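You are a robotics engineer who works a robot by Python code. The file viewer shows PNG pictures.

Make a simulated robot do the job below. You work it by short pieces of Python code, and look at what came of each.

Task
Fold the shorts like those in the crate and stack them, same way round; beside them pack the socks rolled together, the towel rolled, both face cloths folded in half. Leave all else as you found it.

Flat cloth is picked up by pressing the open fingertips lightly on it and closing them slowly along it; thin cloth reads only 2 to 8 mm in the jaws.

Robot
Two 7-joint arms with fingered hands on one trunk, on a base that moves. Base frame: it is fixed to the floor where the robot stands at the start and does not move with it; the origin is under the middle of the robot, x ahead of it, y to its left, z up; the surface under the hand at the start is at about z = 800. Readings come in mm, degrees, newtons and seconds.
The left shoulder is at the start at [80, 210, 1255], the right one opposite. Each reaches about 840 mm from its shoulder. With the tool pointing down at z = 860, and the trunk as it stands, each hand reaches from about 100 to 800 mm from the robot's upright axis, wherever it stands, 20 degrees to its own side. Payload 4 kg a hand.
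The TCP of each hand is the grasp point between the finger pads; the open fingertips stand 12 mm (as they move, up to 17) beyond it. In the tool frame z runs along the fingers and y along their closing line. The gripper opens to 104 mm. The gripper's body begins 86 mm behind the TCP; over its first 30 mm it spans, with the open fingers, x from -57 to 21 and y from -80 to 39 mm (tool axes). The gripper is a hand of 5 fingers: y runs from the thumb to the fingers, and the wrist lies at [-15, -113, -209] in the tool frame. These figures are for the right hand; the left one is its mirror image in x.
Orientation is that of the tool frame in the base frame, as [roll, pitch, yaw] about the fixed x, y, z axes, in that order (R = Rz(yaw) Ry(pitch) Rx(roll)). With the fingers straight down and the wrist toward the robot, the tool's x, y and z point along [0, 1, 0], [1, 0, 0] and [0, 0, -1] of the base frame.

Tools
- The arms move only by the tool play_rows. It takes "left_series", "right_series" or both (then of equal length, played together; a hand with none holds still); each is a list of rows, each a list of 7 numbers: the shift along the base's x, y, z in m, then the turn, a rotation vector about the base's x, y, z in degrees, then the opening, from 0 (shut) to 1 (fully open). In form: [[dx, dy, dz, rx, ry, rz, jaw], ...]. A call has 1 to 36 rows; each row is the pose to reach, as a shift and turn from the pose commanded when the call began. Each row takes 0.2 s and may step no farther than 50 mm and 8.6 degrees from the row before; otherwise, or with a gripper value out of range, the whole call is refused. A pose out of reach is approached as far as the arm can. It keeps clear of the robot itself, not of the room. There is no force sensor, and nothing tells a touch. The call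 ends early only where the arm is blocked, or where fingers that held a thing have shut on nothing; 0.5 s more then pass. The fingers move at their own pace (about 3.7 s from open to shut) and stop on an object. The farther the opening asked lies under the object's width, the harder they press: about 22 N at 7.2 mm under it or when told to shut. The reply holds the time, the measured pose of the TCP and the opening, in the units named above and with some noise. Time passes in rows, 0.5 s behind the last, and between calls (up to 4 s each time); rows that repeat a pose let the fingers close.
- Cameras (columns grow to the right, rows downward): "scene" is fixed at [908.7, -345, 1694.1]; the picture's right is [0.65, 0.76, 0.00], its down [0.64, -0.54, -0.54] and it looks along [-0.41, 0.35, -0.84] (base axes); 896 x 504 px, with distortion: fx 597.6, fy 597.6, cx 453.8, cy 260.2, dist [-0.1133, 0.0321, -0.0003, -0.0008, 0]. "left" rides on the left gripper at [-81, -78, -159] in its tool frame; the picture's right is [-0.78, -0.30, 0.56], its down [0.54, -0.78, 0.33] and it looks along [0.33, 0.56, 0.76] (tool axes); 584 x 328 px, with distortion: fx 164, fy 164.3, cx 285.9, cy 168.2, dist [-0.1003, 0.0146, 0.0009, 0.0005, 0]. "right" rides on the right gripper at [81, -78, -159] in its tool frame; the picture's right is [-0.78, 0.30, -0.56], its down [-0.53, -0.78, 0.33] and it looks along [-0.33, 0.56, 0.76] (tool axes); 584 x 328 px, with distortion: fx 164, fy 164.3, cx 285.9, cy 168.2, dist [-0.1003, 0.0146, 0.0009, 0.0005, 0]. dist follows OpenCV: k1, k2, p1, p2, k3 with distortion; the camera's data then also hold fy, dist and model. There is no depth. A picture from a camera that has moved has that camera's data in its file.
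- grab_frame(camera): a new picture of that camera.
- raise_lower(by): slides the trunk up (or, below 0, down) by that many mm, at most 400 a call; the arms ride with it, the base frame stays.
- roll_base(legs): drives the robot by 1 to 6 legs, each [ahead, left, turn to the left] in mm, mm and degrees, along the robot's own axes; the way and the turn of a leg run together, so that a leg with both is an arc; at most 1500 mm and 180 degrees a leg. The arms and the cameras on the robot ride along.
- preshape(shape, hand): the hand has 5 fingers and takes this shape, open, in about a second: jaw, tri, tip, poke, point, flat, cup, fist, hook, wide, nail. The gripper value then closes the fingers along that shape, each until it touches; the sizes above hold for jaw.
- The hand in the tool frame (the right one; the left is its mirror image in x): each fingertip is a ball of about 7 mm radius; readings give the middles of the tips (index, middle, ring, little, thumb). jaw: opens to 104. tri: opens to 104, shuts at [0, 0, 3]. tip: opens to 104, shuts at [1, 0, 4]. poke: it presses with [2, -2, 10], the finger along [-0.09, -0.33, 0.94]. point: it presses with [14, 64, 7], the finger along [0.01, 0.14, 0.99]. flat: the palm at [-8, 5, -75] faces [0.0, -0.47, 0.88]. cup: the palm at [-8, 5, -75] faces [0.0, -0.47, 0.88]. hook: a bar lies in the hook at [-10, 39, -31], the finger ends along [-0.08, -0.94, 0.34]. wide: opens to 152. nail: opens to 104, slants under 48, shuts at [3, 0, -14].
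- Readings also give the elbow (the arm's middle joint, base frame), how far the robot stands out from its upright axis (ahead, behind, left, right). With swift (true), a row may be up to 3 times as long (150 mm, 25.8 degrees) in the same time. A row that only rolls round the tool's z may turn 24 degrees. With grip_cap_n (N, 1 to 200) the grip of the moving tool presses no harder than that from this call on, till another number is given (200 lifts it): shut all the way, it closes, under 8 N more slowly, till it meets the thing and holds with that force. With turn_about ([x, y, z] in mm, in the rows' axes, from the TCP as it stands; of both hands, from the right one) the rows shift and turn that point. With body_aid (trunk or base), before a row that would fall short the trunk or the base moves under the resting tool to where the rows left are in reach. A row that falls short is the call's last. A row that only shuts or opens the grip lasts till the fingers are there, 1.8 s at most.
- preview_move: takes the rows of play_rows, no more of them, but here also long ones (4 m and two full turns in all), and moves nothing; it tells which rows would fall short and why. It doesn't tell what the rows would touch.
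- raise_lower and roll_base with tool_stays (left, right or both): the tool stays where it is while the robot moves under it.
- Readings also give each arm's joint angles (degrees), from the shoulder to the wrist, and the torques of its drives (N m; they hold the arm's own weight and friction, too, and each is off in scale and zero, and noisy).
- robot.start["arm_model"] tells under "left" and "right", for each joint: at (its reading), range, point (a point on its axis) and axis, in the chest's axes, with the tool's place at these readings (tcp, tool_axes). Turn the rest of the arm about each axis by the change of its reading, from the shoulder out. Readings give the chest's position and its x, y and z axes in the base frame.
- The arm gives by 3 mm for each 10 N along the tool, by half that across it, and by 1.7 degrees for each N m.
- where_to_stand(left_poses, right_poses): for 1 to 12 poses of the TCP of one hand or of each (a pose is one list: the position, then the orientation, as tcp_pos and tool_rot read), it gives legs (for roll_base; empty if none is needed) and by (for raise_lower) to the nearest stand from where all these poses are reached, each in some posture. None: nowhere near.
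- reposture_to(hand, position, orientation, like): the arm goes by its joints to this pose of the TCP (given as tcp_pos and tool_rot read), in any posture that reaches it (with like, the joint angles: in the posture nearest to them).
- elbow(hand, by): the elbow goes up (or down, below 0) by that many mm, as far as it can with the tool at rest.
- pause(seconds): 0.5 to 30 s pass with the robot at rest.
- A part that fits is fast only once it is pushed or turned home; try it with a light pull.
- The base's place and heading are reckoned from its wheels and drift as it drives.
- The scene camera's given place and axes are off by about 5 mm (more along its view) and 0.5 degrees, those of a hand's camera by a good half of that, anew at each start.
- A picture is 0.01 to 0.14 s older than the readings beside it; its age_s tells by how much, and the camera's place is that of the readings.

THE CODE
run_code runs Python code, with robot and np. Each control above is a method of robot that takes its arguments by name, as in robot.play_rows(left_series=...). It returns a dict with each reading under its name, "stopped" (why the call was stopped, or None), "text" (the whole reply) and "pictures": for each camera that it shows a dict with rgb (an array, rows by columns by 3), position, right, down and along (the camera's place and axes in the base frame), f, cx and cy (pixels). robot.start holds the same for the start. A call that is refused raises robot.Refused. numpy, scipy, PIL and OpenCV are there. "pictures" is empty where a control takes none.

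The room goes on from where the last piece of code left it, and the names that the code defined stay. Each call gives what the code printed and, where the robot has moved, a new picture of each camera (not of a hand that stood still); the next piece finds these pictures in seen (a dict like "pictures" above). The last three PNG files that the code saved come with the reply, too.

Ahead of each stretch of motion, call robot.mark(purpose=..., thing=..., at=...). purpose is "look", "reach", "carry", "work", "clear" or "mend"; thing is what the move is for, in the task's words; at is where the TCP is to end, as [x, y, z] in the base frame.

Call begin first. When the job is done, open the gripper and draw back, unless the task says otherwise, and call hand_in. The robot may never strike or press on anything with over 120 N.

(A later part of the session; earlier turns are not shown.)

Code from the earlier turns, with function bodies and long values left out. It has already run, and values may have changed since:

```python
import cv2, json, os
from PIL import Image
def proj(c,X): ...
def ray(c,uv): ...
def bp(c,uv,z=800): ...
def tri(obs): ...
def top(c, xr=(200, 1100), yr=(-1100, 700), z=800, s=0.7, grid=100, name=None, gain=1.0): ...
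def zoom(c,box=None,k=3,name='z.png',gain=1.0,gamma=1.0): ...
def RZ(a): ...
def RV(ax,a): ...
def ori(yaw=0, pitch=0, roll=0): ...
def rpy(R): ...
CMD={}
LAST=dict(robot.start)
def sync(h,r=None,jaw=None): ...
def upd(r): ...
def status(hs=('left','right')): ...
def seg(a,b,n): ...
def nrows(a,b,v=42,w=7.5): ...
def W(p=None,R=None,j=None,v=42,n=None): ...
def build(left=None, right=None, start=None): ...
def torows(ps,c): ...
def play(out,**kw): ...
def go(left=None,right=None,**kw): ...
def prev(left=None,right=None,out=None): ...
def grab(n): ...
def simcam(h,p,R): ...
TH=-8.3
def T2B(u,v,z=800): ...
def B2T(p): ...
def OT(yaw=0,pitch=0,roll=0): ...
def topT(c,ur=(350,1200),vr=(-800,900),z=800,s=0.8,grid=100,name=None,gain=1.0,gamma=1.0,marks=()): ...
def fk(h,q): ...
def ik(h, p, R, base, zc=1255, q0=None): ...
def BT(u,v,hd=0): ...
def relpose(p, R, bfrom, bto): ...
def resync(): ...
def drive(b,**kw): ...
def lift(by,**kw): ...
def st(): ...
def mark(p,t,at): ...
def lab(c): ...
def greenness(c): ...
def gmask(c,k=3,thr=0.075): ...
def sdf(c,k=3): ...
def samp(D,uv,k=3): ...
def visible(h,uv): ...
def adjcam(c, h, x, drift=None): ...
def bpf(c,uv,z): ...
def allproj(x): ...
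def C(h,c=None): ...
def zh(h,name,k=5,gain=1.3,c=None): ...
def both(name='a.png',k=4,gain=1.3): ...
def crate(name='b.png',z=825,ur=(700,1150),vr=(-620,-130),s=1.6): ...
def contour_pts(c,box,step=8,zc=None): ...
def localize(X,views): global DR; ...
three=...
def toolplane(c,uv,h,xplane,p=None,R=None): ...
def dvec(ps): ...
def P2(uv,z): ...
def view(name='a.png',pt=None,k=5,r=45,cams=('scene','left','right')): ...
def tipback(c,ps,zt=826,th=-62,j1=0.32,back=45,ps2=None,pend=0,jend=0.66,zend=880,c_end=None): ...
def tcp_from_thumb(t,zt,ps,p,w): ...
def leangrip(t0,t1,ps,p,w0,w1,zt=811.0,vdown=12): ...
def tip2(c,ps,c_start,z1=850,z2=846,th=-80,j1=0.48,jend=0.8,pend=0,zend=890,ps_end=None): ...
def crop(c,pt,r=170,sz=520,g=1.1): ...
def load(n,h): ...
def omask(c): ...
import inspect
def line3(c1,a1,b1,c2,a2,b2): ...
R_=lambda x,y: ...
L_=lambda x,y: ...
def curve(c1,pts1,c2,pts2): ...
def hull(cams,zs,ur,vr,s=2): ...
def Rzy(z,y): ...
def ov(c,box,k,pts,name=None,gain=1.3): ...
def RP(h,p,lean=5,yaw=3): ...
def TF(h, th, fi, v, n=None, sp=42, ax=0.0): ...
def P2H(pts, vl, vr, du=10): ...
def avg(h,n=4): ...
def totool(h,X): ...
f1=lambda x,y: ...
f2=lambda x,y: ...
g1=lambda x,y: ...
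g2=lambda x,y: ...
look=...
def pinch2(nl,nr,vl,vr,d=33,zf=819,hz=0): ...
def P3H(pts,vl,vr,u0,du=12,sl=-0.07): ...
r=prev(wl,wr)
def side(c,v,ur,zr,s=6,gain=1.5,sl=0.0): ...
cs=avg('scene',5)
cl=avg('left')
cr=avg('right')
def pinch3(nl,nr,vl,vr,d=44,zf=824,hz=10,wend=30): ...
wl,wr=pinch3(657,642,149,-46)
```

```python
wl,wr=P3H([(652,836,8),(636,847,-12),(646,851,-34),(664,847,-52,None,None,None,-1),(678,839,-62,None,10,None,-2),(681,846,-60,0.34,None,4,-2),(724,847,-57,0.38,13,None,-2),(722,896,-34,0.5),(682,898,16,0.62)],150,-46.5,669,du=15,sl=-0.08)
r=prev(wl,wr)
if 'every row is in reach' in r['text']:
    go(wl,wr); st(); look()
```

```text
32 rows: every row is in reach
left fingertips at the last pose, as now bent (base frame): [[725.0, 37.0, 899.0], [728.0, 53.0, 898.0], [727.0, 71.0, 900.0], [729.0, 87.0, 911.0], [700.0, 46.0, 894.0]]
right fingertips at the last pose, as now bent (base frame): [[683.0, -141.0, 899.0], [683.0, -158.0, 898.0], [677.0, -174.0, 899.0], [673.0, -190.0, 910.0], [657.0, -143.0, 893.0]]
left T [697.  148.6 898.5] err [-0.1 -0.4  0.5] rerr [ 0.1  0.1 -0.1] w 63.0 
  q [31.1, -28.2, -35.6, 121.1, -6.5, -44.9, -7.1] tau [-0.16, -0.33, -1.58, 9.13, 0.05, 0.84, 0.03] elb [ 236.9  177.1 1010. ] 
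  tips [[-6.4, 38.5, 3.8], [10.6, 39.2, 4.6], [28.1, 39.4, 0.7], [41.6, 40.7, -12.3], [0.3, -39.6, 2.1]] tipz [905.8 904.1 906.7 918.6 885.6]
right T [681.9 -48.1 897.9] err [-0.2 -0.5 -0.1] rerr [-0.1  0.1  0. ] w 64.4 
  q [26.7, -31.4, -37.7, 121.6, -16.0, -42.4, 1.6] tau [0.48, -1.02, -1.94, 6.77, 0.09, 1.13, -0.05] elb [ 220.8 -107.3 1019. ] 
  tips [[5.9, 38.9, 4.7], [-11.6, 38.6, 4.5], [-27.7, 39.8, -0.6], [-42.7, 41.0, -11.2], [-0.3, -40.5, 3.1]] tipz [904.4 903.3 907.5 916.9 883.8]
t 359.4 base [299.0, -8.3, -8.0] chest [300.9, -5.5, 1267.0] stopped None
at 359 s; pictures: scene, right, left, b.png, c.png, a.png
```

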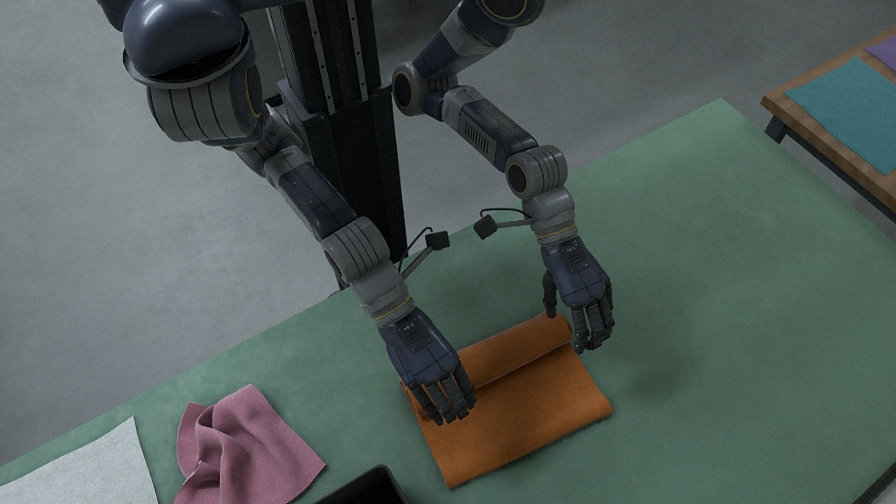

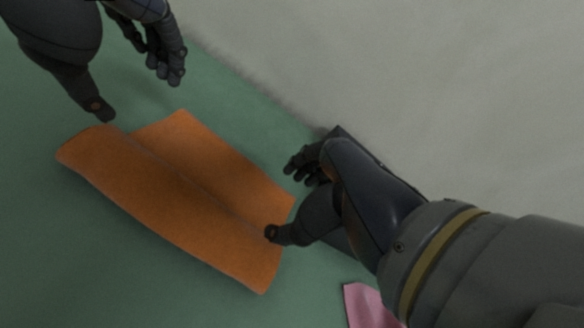

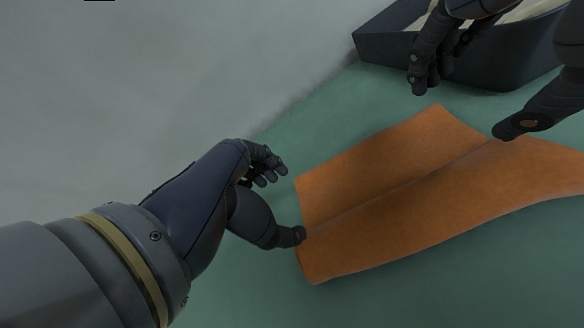

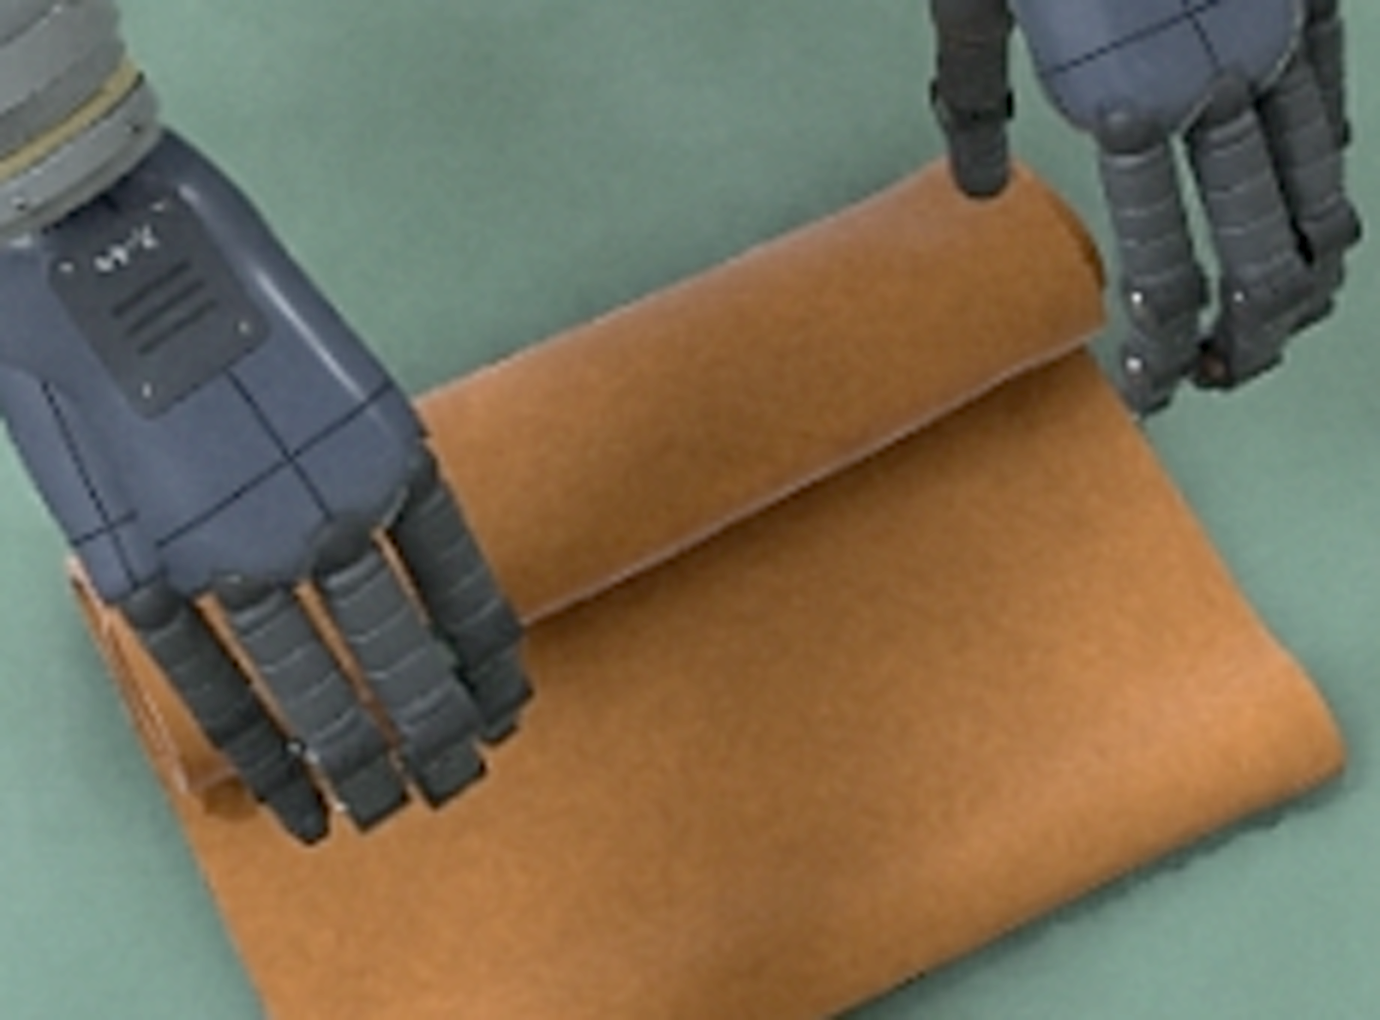

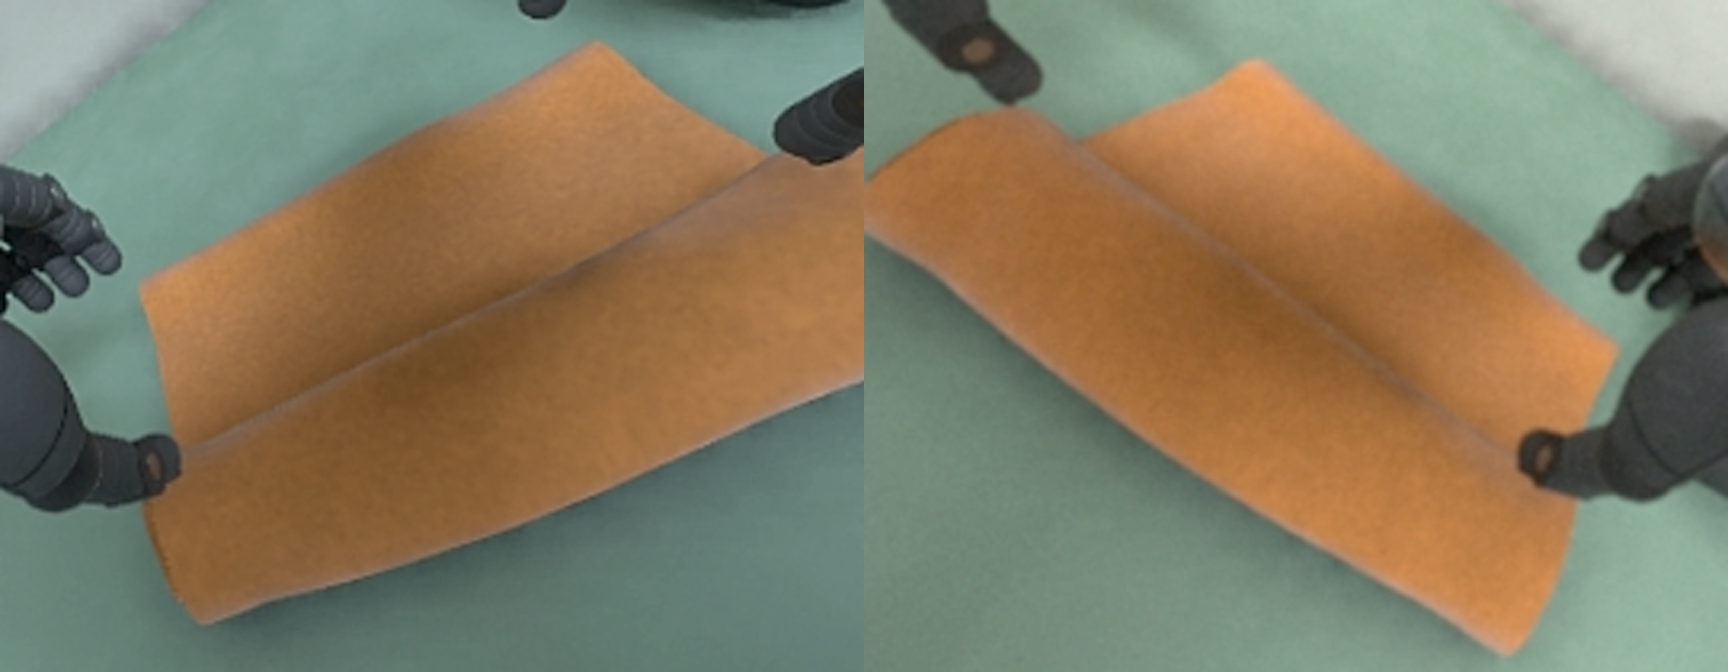

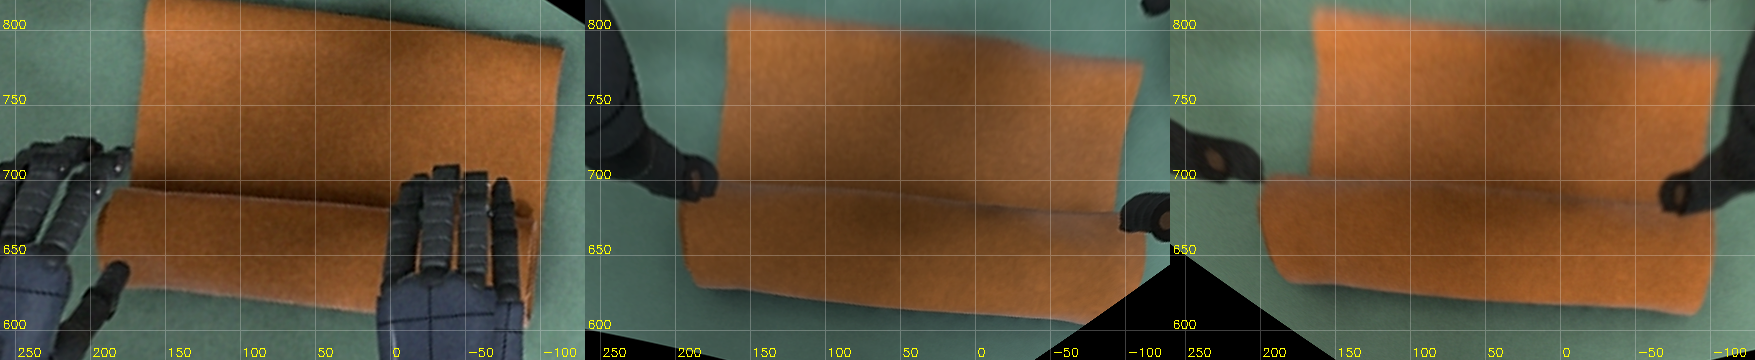

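```python
cs=avg('scene',5); cl=avg('left'); cr=avg('right')
Image.fromarray(np.hstack([side(cl,-96,(590,700),(790,860),s=5,gain=1.2,sl=-0.08),side(cr,184,(610,720),(790,860),s=5,sl=-0.08)])).save('b.png')
zoom(cs,(390,300,600,440),k=7,name='a.png',gain=1.5,gamma=0.7)
```

```text
at 359 s; pictures: b.png, a.png
```

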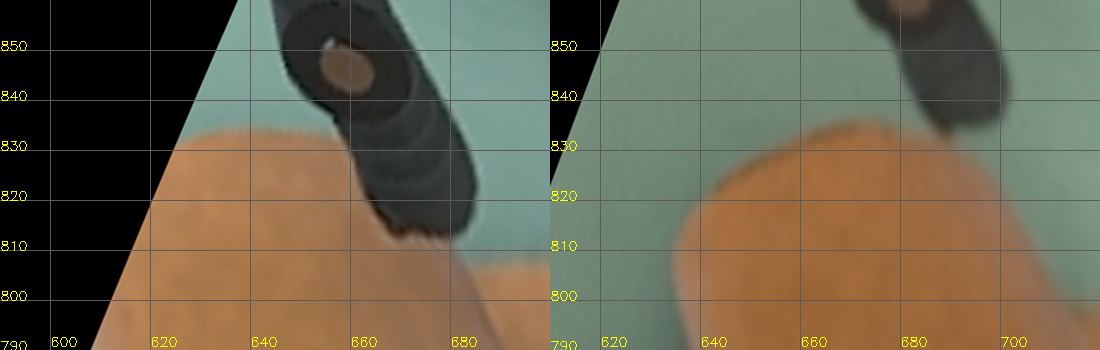

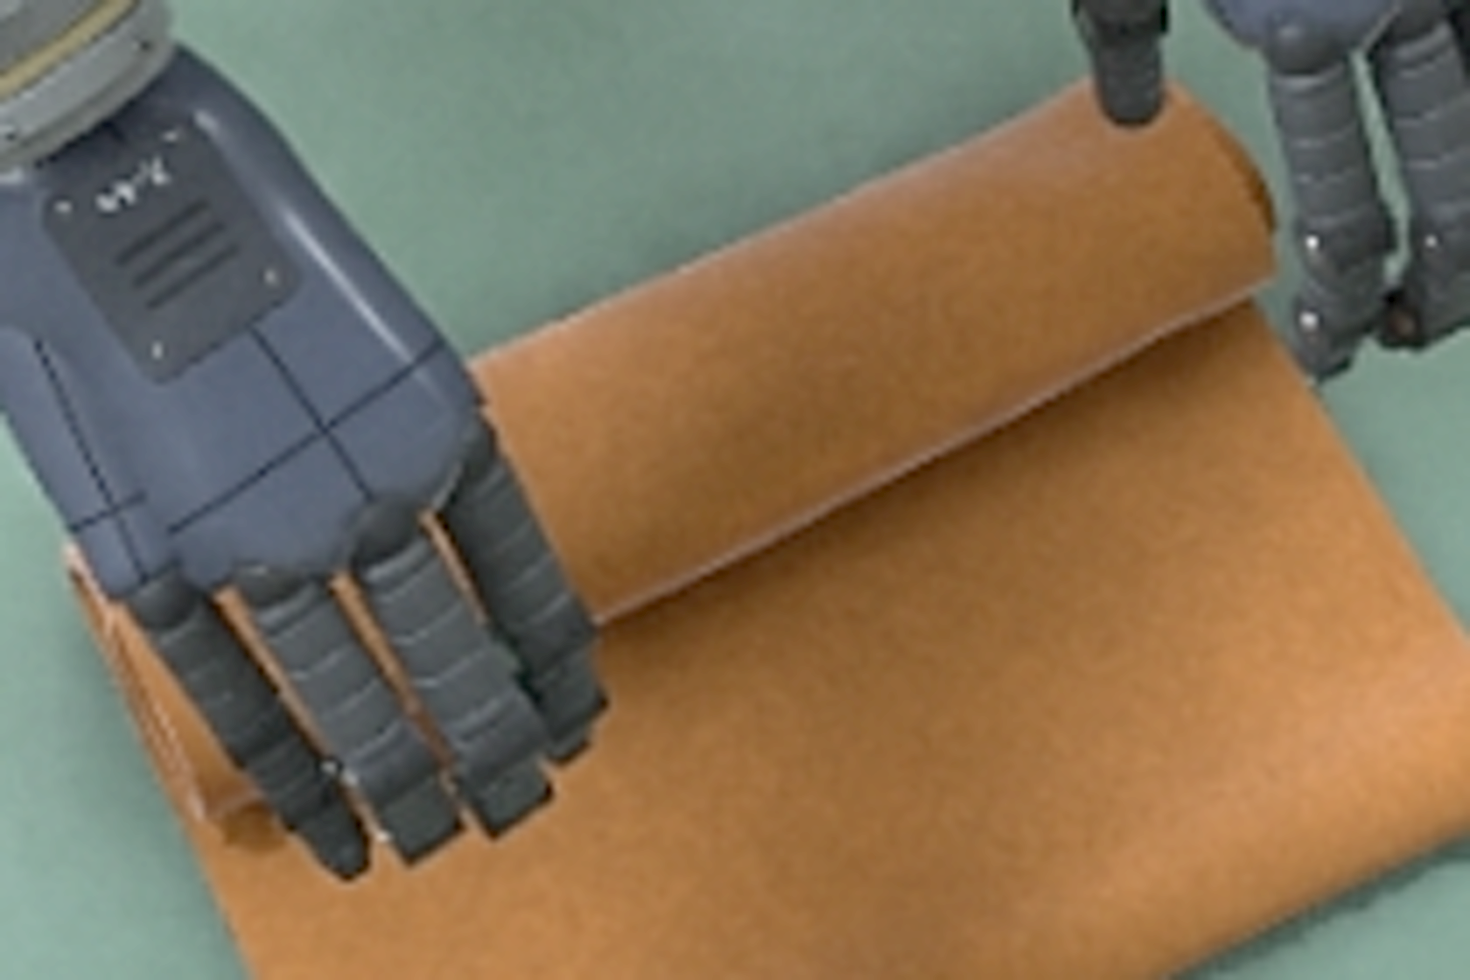

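```python
def PF(h,u,v,z,p=28,sp=24,yaw=8):
    s=1 if h=='right' else -1
    return W(T2B(u,v,z),OT(s*yaw-4,p),v=sp)
wl=[PF('left',600,146,800),PF('left',600,146,760),PF('left',820,128,760),PF('left',830,128,820)]
wr=[PF('right',584,-44,800),PF('right',584,-44,760),PF('right',804,-62,760),PF('right',814,-62,820)]
r=prev(wl,wr)
b=LAST['robot x, y, heading']
for h,w in (('left',wl),('right',wr)):
    q=LAST[h+'_joint angles']
    for x in w:
        o=ik(h,x['p'],x['R'],b,1267,q); q=o[0]; print(h,o)
```

```text
21 rows: every row is in reach
left fingertips at the last pose, as now bent (base frame): [[871.0, -12.0, 836.0], [877.0, 4.0, 836.0], [882.0, 20.0, 840.0], [883.0, 35.0, 851.0], [808.0, 18.0, 799.0]]
right fingertips at the last pose, as now bent (base frame): [[832.0, -176.0, 835.0], [831.0, -193.0, 835.0], [829.0, -210.0, 839.0], [823.0, -224.0, 850.0], [762.0, -177.0, 799.0]]
left (array([ -3., -45.,  -9., 103.,   1.,   6.,  -8.]), 0.0, array([ 147.9,  259.4, 1069. ]), array([409. , 201.9, 931.5]))
left (array([ -6., -41.,  -8.,  94.,  10.,  12., -15.]), 0.0, array([ 164. ,  268.2, 1052.7]), array([409. , 201.9, 891.5]))
left (array([  0.,  -2., -14.,  73., -10.,  -7.,  10.]), 0.0, array([345.9, 250.5, 967.7]), array([629. , 183.9, 891.5]))
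left (array([ -0.,  -2., -13.,  85.,  -3., -18.,   3.]), 0.0, array([346.3, 250.5, 967.7]), array([639. , 183.9, 951.5]))
right (array([ 10., -49., -22., 101.,  33.,  15., -46.]), 0.0, array([ 138.3, -140.9, 1086.1]), array([387. , -72.8, 931.4]))
right (array([-16., -38., -20.,  92.,  69.,  32., -65.]), 0.0, array([ 184.8, -235.2, 1043.5]), array([387. , -72.8, 891.4]))
right (array([ -25.,   -5.,    4.,   76.,  115.,   16., -109.]), 0.0, array([ 334.8, -191.5,  970. ]), array([607. , -90.8, 891.4]))
right (array([ -55.,   -6.,   33.,   87.,  140.,   25., -131.]), 0.0, array([ 340.6, -207.4,  970.7]), array([617. , -90.7, 951.4]))
at 359 s; pictures: scene
```

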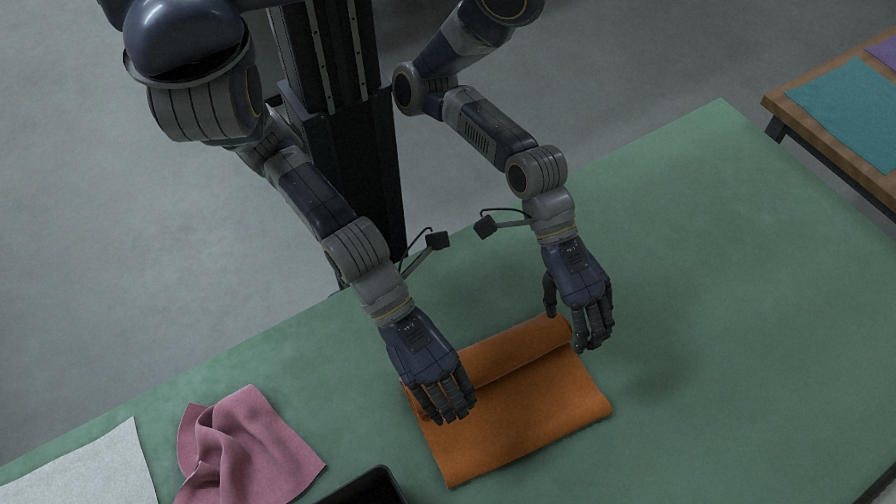

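```python
mark('work','towel (roll it up under the palms)',T2B(804,-62,760))
for h in ('left','right'):
    upd(robot.preshape(shape='flat',hand=h)); CMD[h][2]=1.0
st()
for h in ('left','right'):
    R=OT((8 if h=='right' else -8)-4,28); print(h,np.round(RZ(-TH).apply(R.apply(np.array(LAST[h+'_fingertips'])))))
cs=avg('scene',3); zoom(cs,(360,180,680,480),k=4,name='a.png',gain=1.5,gamma=0.7)
cl=avg('left',2); cr=avg('right',2)
Image.fromarray(np.vstack([cv2.resize(np.clip(255*(c['rgb']/255.*g)**0.7,0,255).astype(np.uint8),None,fx=2.4,fy=2.4,interpolation=cv2.INTER_CUBIC) for c,g in ((cl,1.3),(cr,1.5))])).save('b.png')
```

```text
left T [696.8 148.  898.7] err [-0.3 -0.9  0.7] rerr [ 0.   0.2 -0.3] w 96.0 
  q [31.1, -28.1, -35.8, 121.1, -6.5, -45.1, -7.0] tau [-0.23, -0.38, -1.44, 8.97, 0.16, 0.95, -0.02] elb [ 236.9  177.1 1010. ] 
  tips [[-12.0, 95.9, -24.5], [10.7, 106.4, -19.5], [31.1, 96.7, -23.8], [54.5, 72.9, -32.8], [-40.9, 55.7, -47.2]] tipz [949.1 945.6 945.6 946.2 962. ]
right T [681.7 -47.8 897.9] err [-0.3 -0.2 -0.1] rerr [0.  0.1 0.1] w 0.0 
  q [26.7, -31.4, -37.7, 121.5, -16.0, -42.4, 1.7] tau [0.71, -1.27, -1.9, 6.8, 0.11, 1.31, -0.02] elb [ 220.8 -107.3 1019. ] 
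  tips [[10.1, 94.1, -20.5], [-11.2, 102.0, -16.5], [-32.1, 93.8, -21.0], [-53.1, 70.7, -31.3], [48.4, 52.3, -44.5]] tipz [944.  940.8 941.4 943.5 958.3]
t 361.2 base [299.0, -8.3, -8.0] chest [300.5, -5.8, 1266.9] stopped None
left [[ 69. -27.  67.]
 [ 85.  -7.  67.]
 [ 79.  15.  66.]
 [ 59.  43.  63.]
 [ 18. -46.  68.]]
right [[ 73.  15.  62.]
 [ 83.  -5.  62.]
 [ 75. -27.  63.]
 [ 51. -50.  61.]
 [ 22.  50.  64.]]
at 361 s; pictures: scene, right, left, a.png, b.png
```

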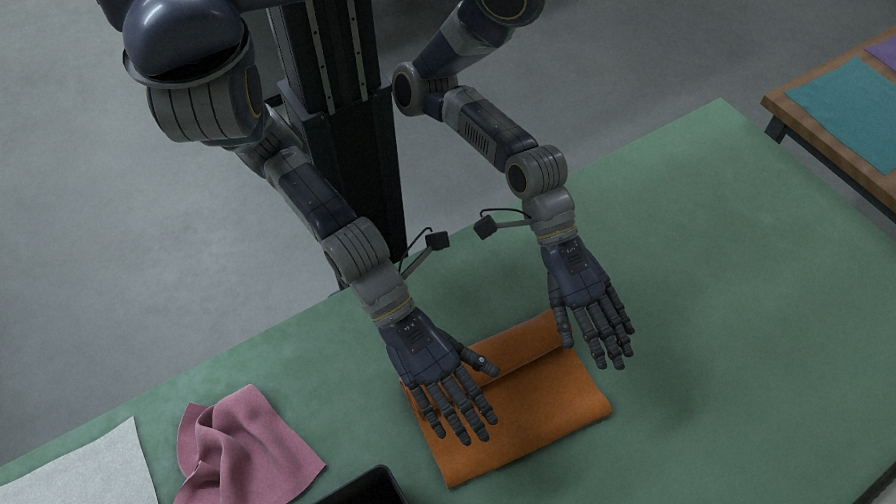

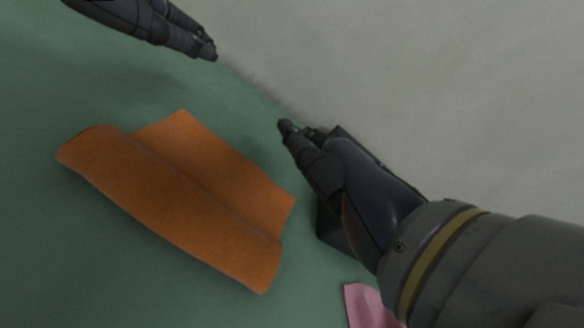

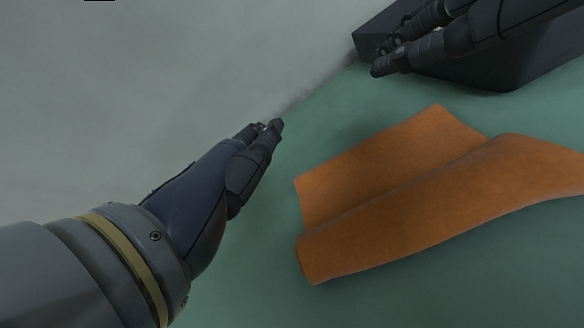

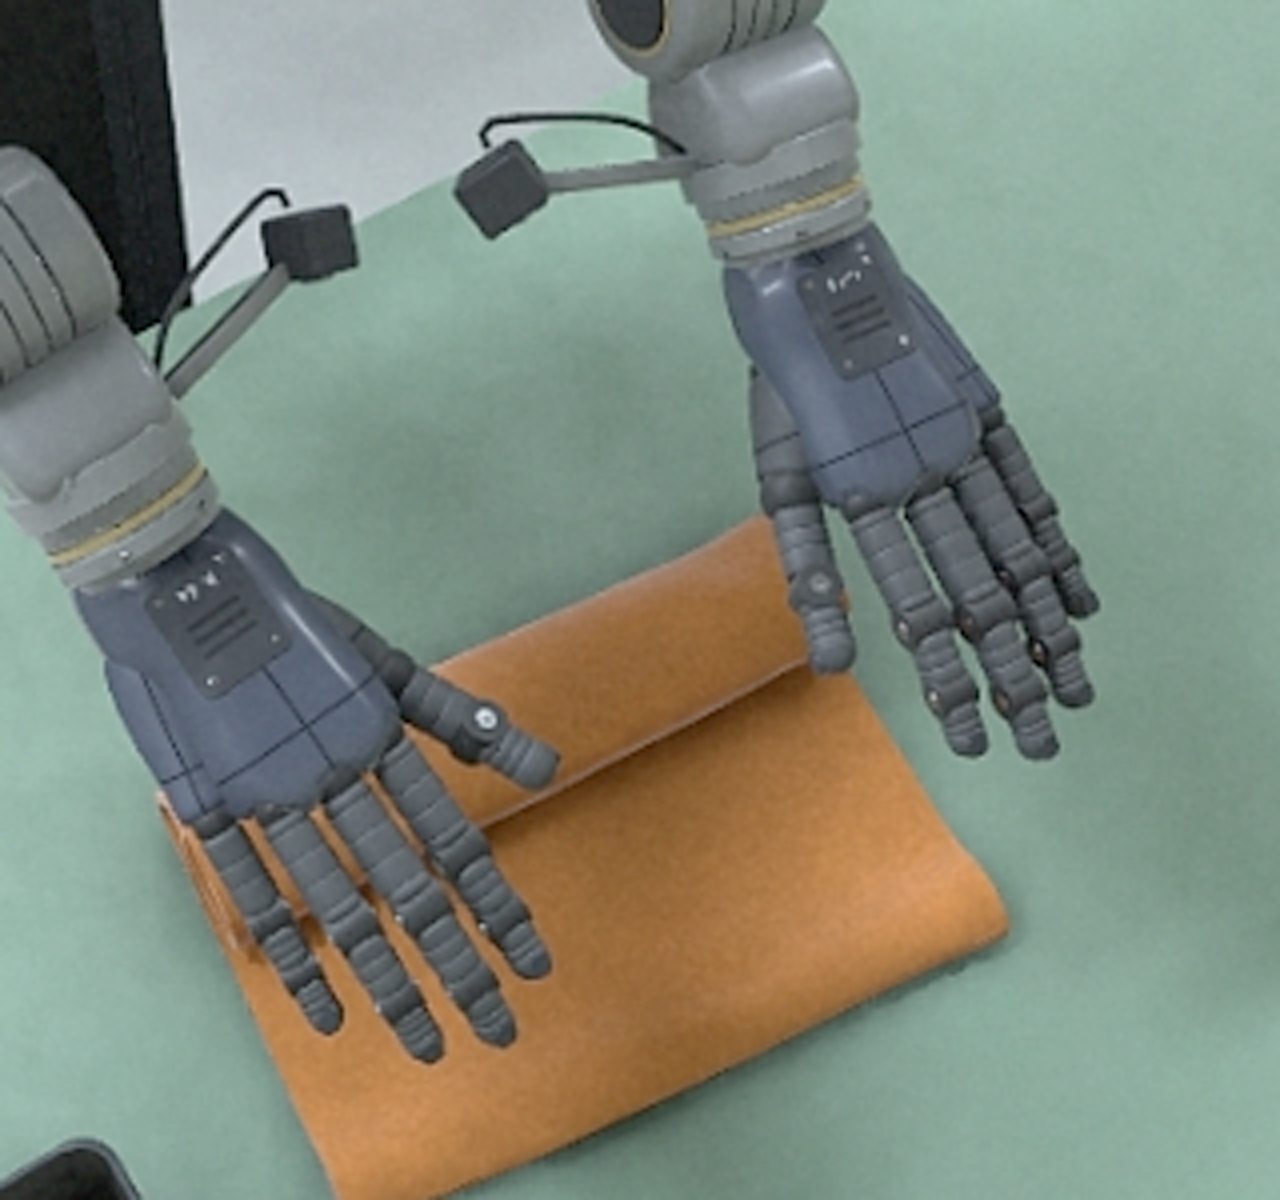

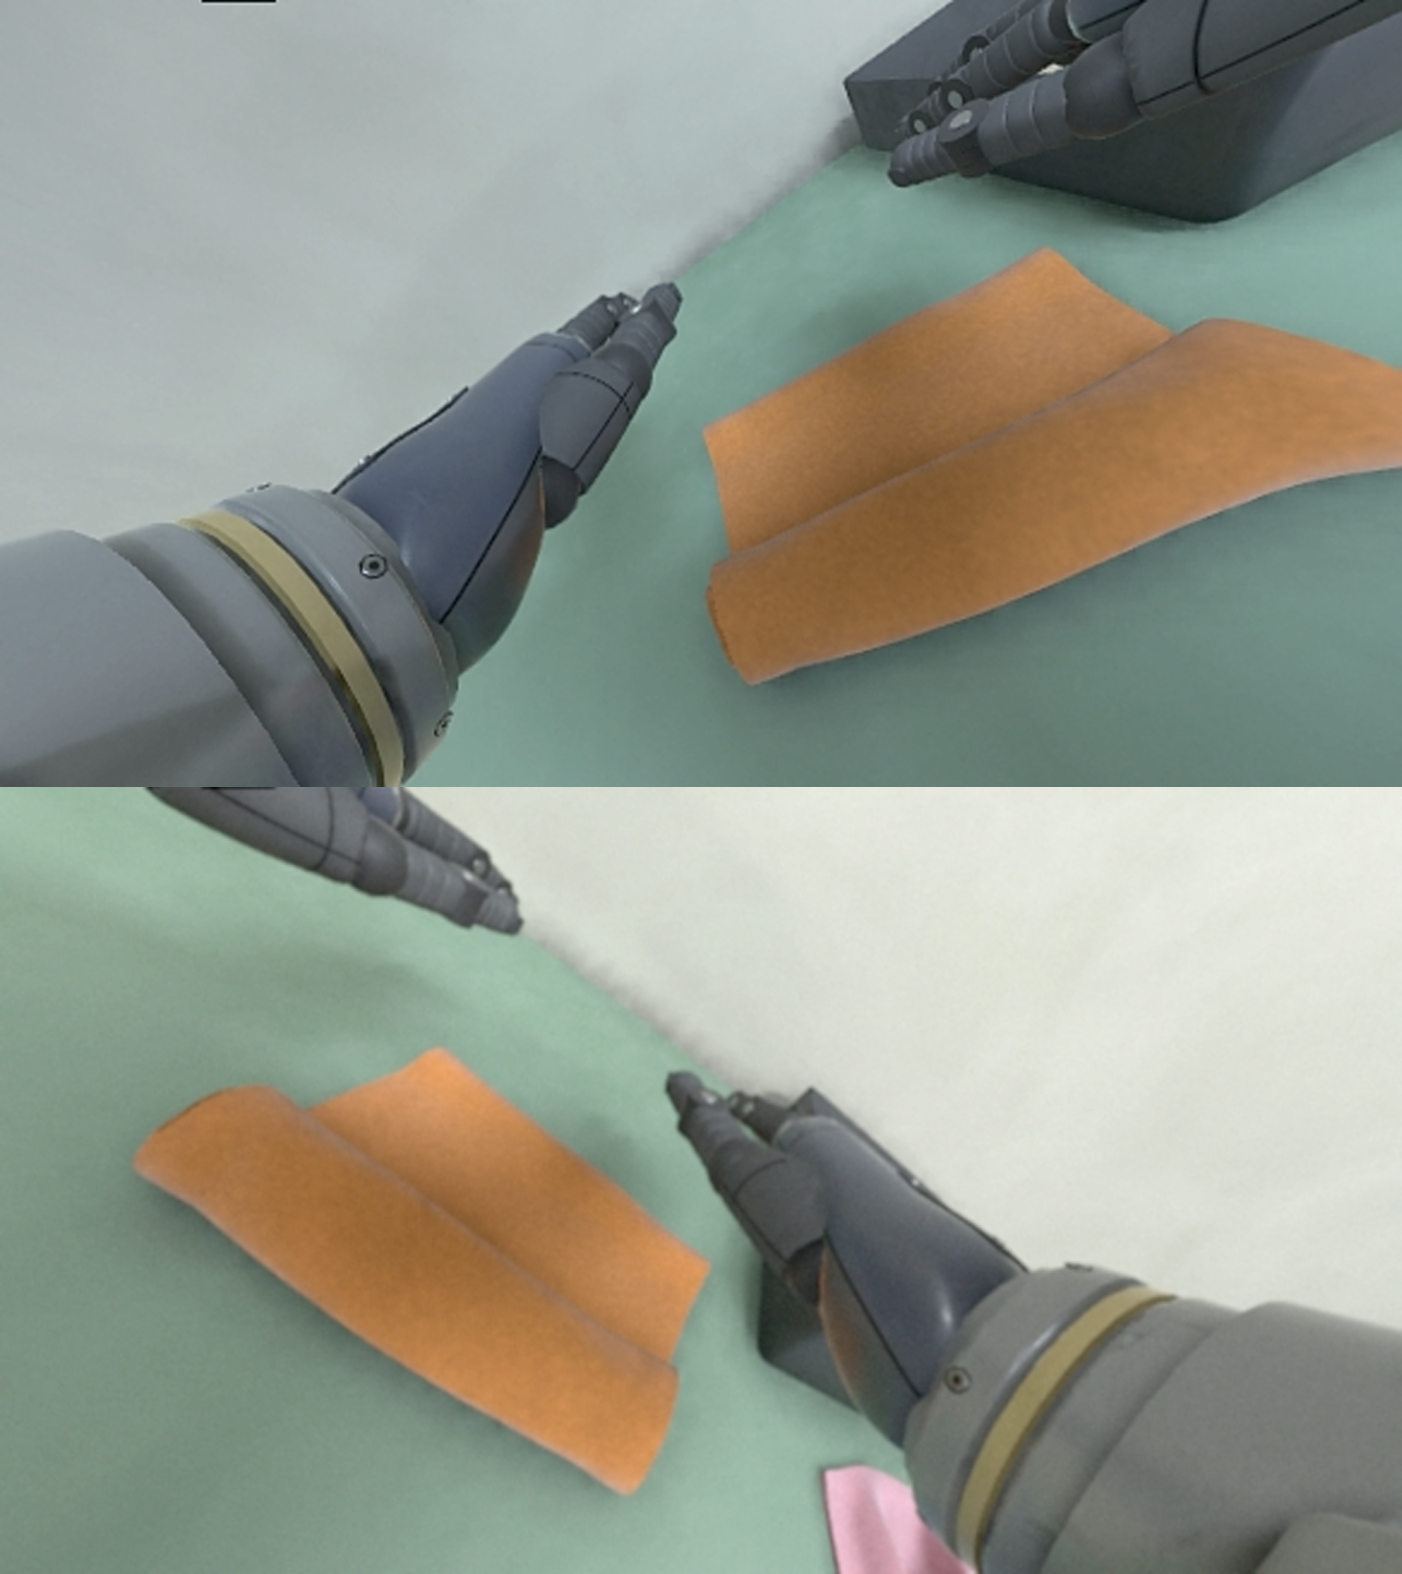

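```python
wl=[PF('left',612,146,812,31,sp=26),PF('left',603,146,778,31,sp=14),PF('left',609,145.5,765,31,sp=7),PF('left',689,139,764,31,sp=14)]
wr=[PF('right',596,-44,812,31,sp=26),PF('right',587,-44,778,31,sp=14),PF('right',593,-44.5,766,31,sp=7),PF('right',673,-51,765,31,sp=14)]
r=prev(wl,wr)
if 'every row is in reach' in r['text']:
    go(wl,wr); st()
    cs=avg('scene',3); zoom(cs,(360,250,660,500),k=5,name='a.png',gain=1.5,gamma=0.7)
    topT(cs,(560,880),(-150,240),z=815,s=2,grid=50,name='b.png',gain=1.4)
```

```text
17 rows: every row is in reach
left fingertips at the last pose, as now bent (base frame): [[762.0, 2.0, 836.0], [781.0, 20.0, 836.0], [779.0, 43.0, 835.0], [763.0, 72.0, 831.0], [710.0, -9.0, 834.0]]
right fingertips at the last pose, as now bent (base frame): [[728.0, -142.0, 832.0], [736.0, -165.0, 832.0], [725.0, -185.0, 832.0], [699.0, -204.0, 828.0], [683.0, -102.0, 831.0]]
left T [688.5 137.7 765.3] err [-0.6 -1.2  1.3] rerr [0.2 0.  0.2] w 96.0 
  q [-2.1, -27.0, -10.3, 89.0, 12.3, 5.7, -17.0] tau [-0.22, -0.12, -0.37, 9.32, -0.06, 1.09, 0.02] elb [ 223.3  256.9 1008. ] 
  tips [[-12.0, 95.9, -24.5], [10.7, 106.4, -19.5], [31.9, 98.3, -23.8], [54.5, 70.8, -31.1], [-40.9, 55.7, -47.2]] tipz [835.5 836.7 836.3 828.5 834.3]
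right T [672.7 -51.3 765.3] err [-0.4 -0.3  0.3] rerr [ 0.1 -0.   0.1] w 0.0 
  q [-30.2, -26.0, -6.7, 88.7, -95.1, -31.1, 106.4] tau [0.66, 0.11, -0.58, 6.7, -0.73, -0.45, 0.04] elb [ 250.6 -249.3 1005. ] 
  tips [[10.1, 94.1, -20.5], [-11.5, 105.8, -20.4], [-32.5, 96.9, -24.1], [-53.4, 73.2, -32.8], [40.7, 55.3, -47.4]] tipz [831.4 837.3 835.8 831.  834.5]
t 366.8 base [299.0, -8.3, -8.0] chest [300.1, -5.9, 1266.2] stopped None
at 367 s; pictures: scene, right, left, a.png, b.png
```

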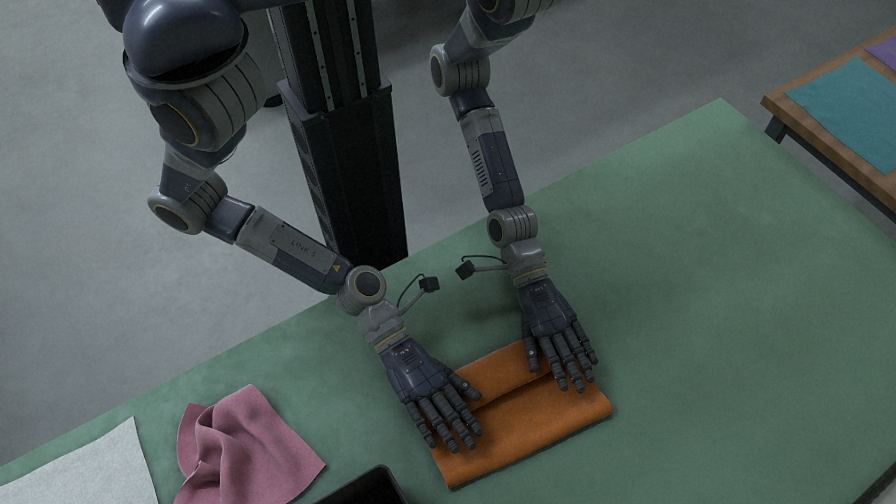

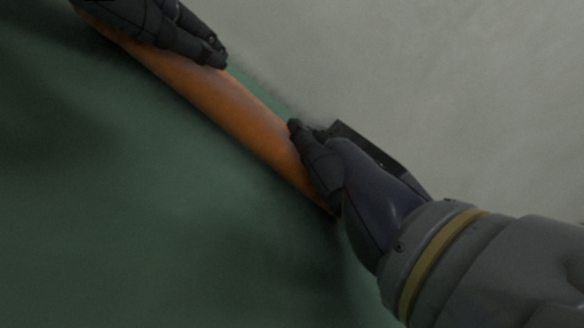

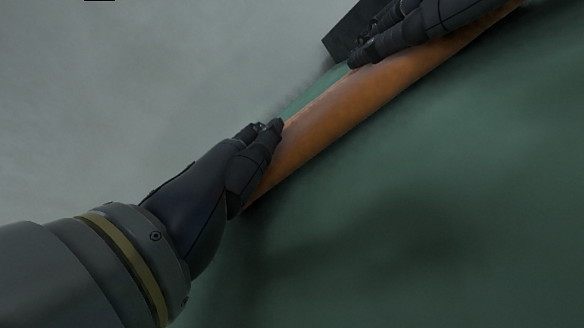

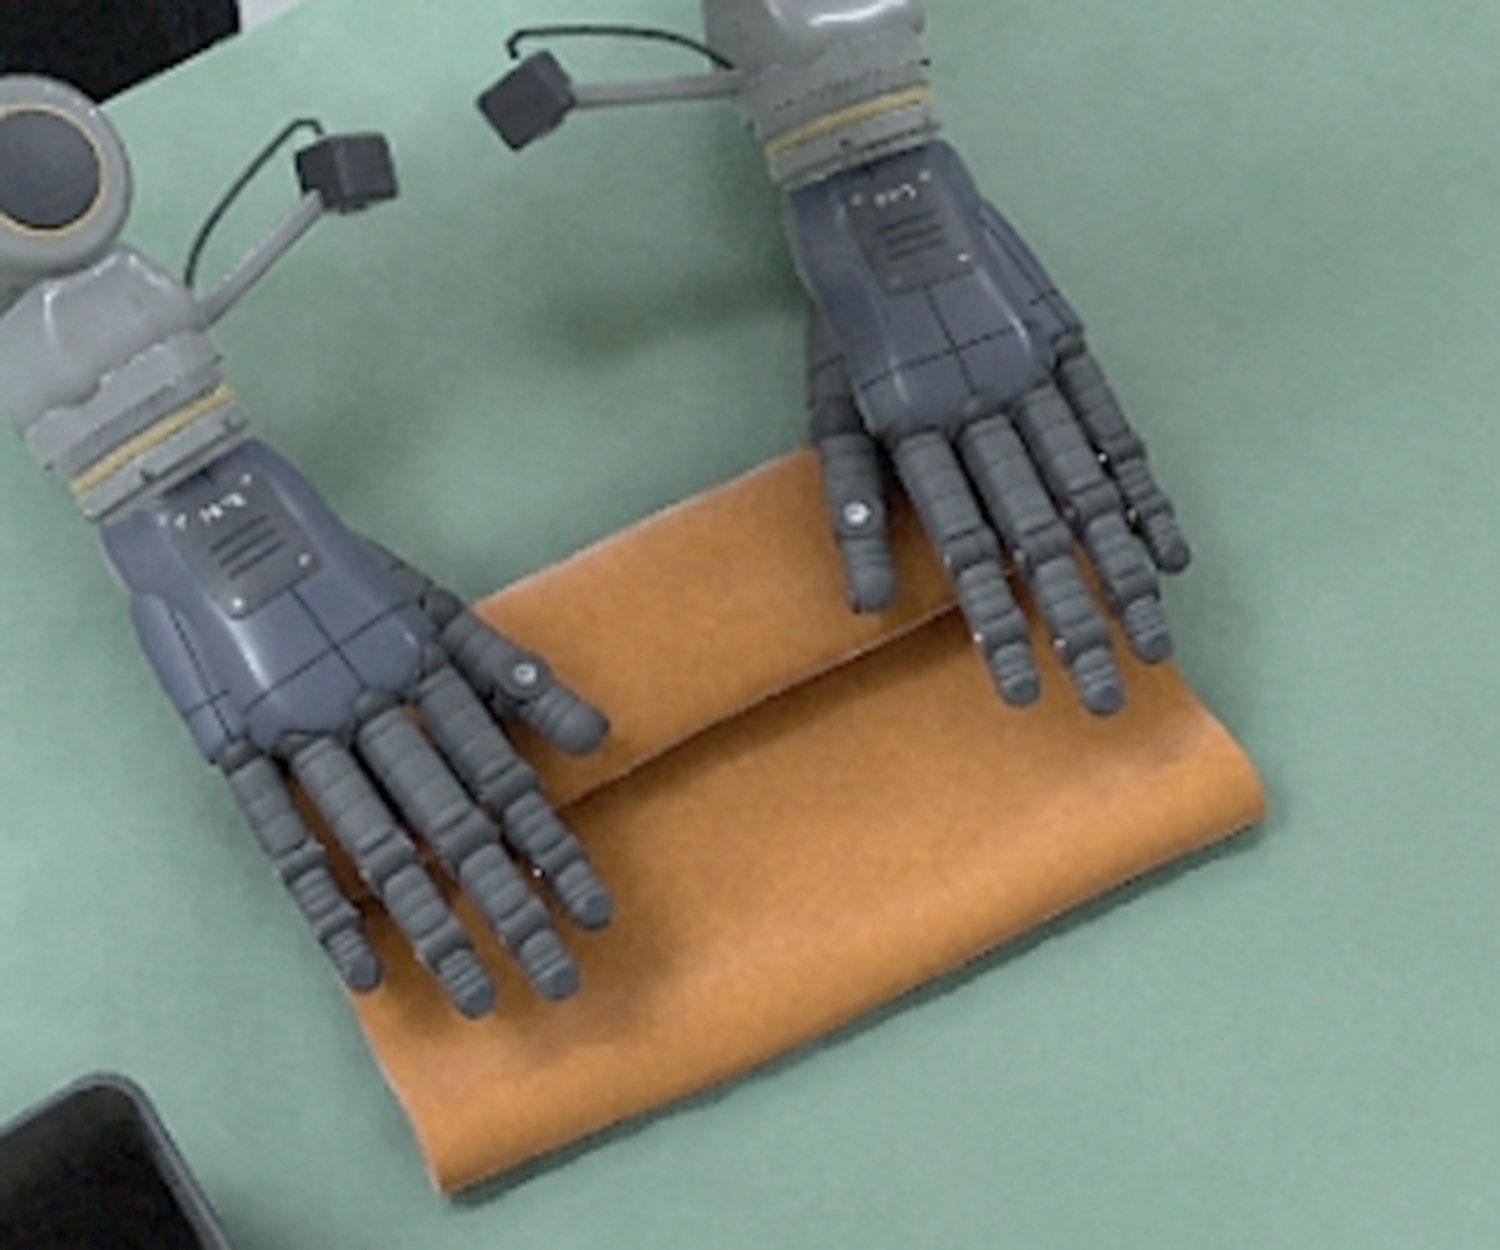

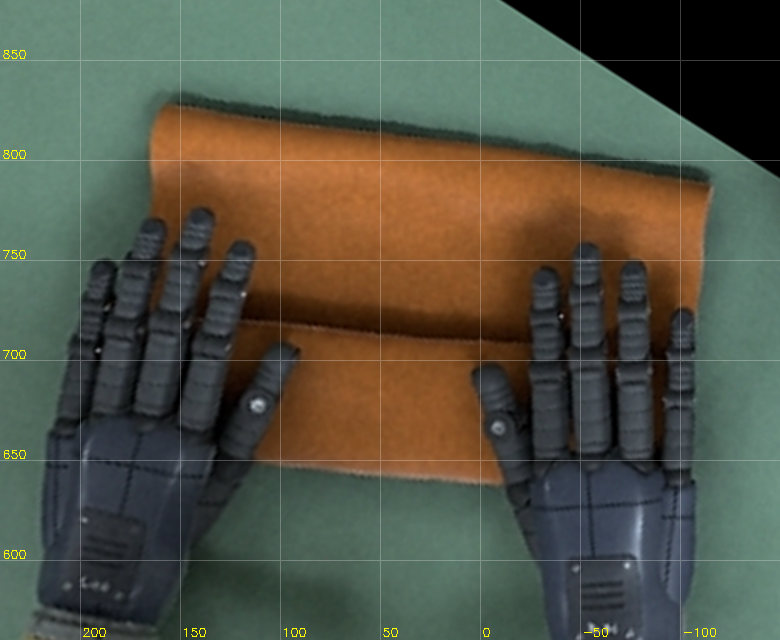

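```python
cs=avg('scene',8)
def zz(c,box,k,gain=1.5,gamma=0.6):
    im=cv2.resize(np.ascontiguousarray(c['rgb'][box[1]:box[3],box[0]:box[2]]),None,fx=k,fy=k,interpolation=cv2.INTER_CUBIC); return np.clip(255*(im/255.*gain)**gamma,0,255).astype(np.uint8)
Image.fromarray(np.hstack([zz(cs,(420,440,490,500),12),zz(cs,(560,380,630,440),12)])).save('a.png')
import glob,os
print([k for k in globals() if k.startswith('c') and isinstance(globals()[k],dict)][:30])
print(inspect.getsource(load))
```

```text
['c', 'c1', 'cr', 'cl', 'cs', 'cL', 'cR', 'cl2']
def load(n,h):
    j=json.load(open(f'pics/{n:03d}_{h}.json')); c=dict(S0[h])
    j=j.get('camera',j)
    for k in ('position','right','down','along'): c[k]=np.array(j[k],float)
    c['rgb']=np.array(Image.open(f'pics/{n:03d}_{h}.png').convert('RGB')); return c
at 367 s; pictures: a.png
```

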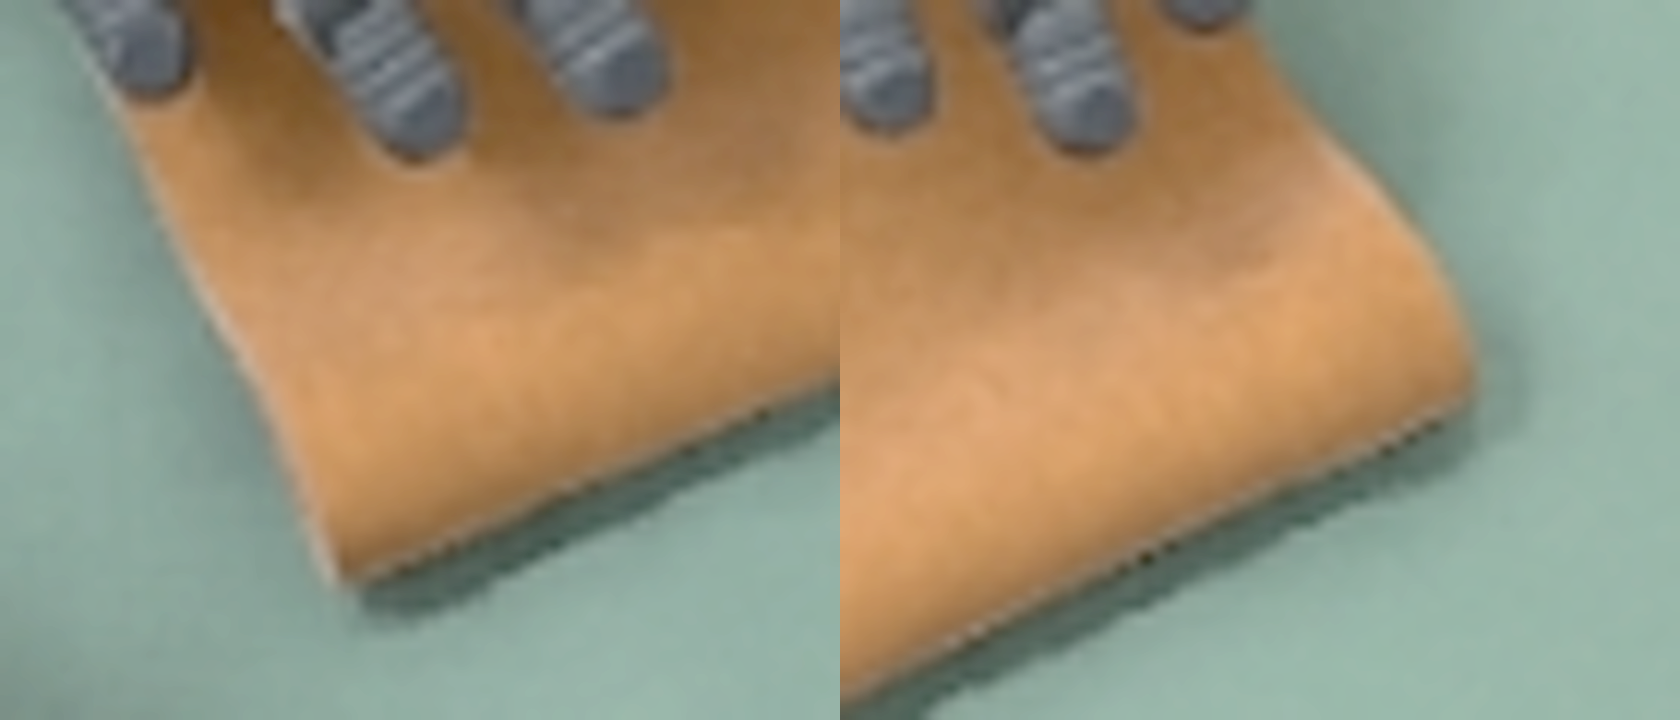

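```python
fs=sorted(glob.glob('pics/*_left.json'))
for f in fs[-22:]:
    j=json.load(open(f)); j=j.get('camera',j); print(f,B2T(j['position']),os.path.exists(f.replace('left','right')))
```

```text
pics/516_left.json [ 570.9   88.1 1031. ] False
pics/517_left.json [ 570.9   88.1 1031. ] False
pics/518_left.json [ 570.9   88.1 1031. ] False
pics/519_left.json [ 570.9   88.1 1031. ] False
pics/525_left.json [ 570.9   88.1 1031. ] False
pics/531_left.json [553.5  86.3 955.1] False
pics/532_left.json [553.5  86.3 955.1] False
pics/536_left.json [553.5  86.3 955.1] False
pics/538_left.json [553.5  86.3 955.1] True
pics/544_left.json [ 572.9   86.8 1035.2] False
pics/545_left.json [ 572.9   86.8 1035.2] False
pics/549_left.json [ 572.9   86.8 1035.2] False
pics/551_left.json [ 572.9   86.8 1035.2] True
pics/557_left.json [ 572.9   86.8 1035.2] False
pics/558_left.json [ 572.9   86.8 1035.2] False
pics/559_left.json [ 572.9   86.8 1035.2] False
pics/560_left.json [ 572.9   86.8 1035.2] False
pics/566_left.json [ 572.9   86.8 1035.2] True
pics/572_left.json [ 572.9   86.4 1035.6] False
pics/573_left.json [ 572.9   86.4 1035.6] False
pics/576_left.json [ 572.9   86.4 1035.6] True
pics/582_left.json [526.3  88.9 861.6] True
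at 367 s; pictures: none, as the robot has not moved
```

```python
def findpics(h,cond):
    out=[]
    for f in sorted(glob.glob(f'pics/*_{h}.json')):
        j=json.load(open(f)); j=j.get('camera',j)
        if cond(B2T(j['position'])): out.append(int(f[5:8]))
    return out
nl=findpics('left',lambda p:p[2]>1370 and p[0]>840); nr=findpics('right',lambda p:p[2]>1370 and p[0]>840); print(nl,nr)
hl=C('left',load(nl[-1],'left')); hr=C('right',load(nr[-1],'right'))
Image.fromarray(np.hstack([zz(hl,(360,190,510,290),6,1.2,0.8),zz(hr,(110,210,260,310),6,1.4,0.8)])).save('a.png')
for a,b in [((389.6,274),(133,249.5)),((493,236),(214,295.5))]:
    X,e=tri([(hl,a),(hr,b)]); print(B2T(X),e)
```

```text
[400, 401] [400, 402]
[1003.8  158.5  864. ] [0.4, 0.4]
[970.2 -60.  934.5] [4.9, 4.9]
at 367 s; pictures: a.png
```

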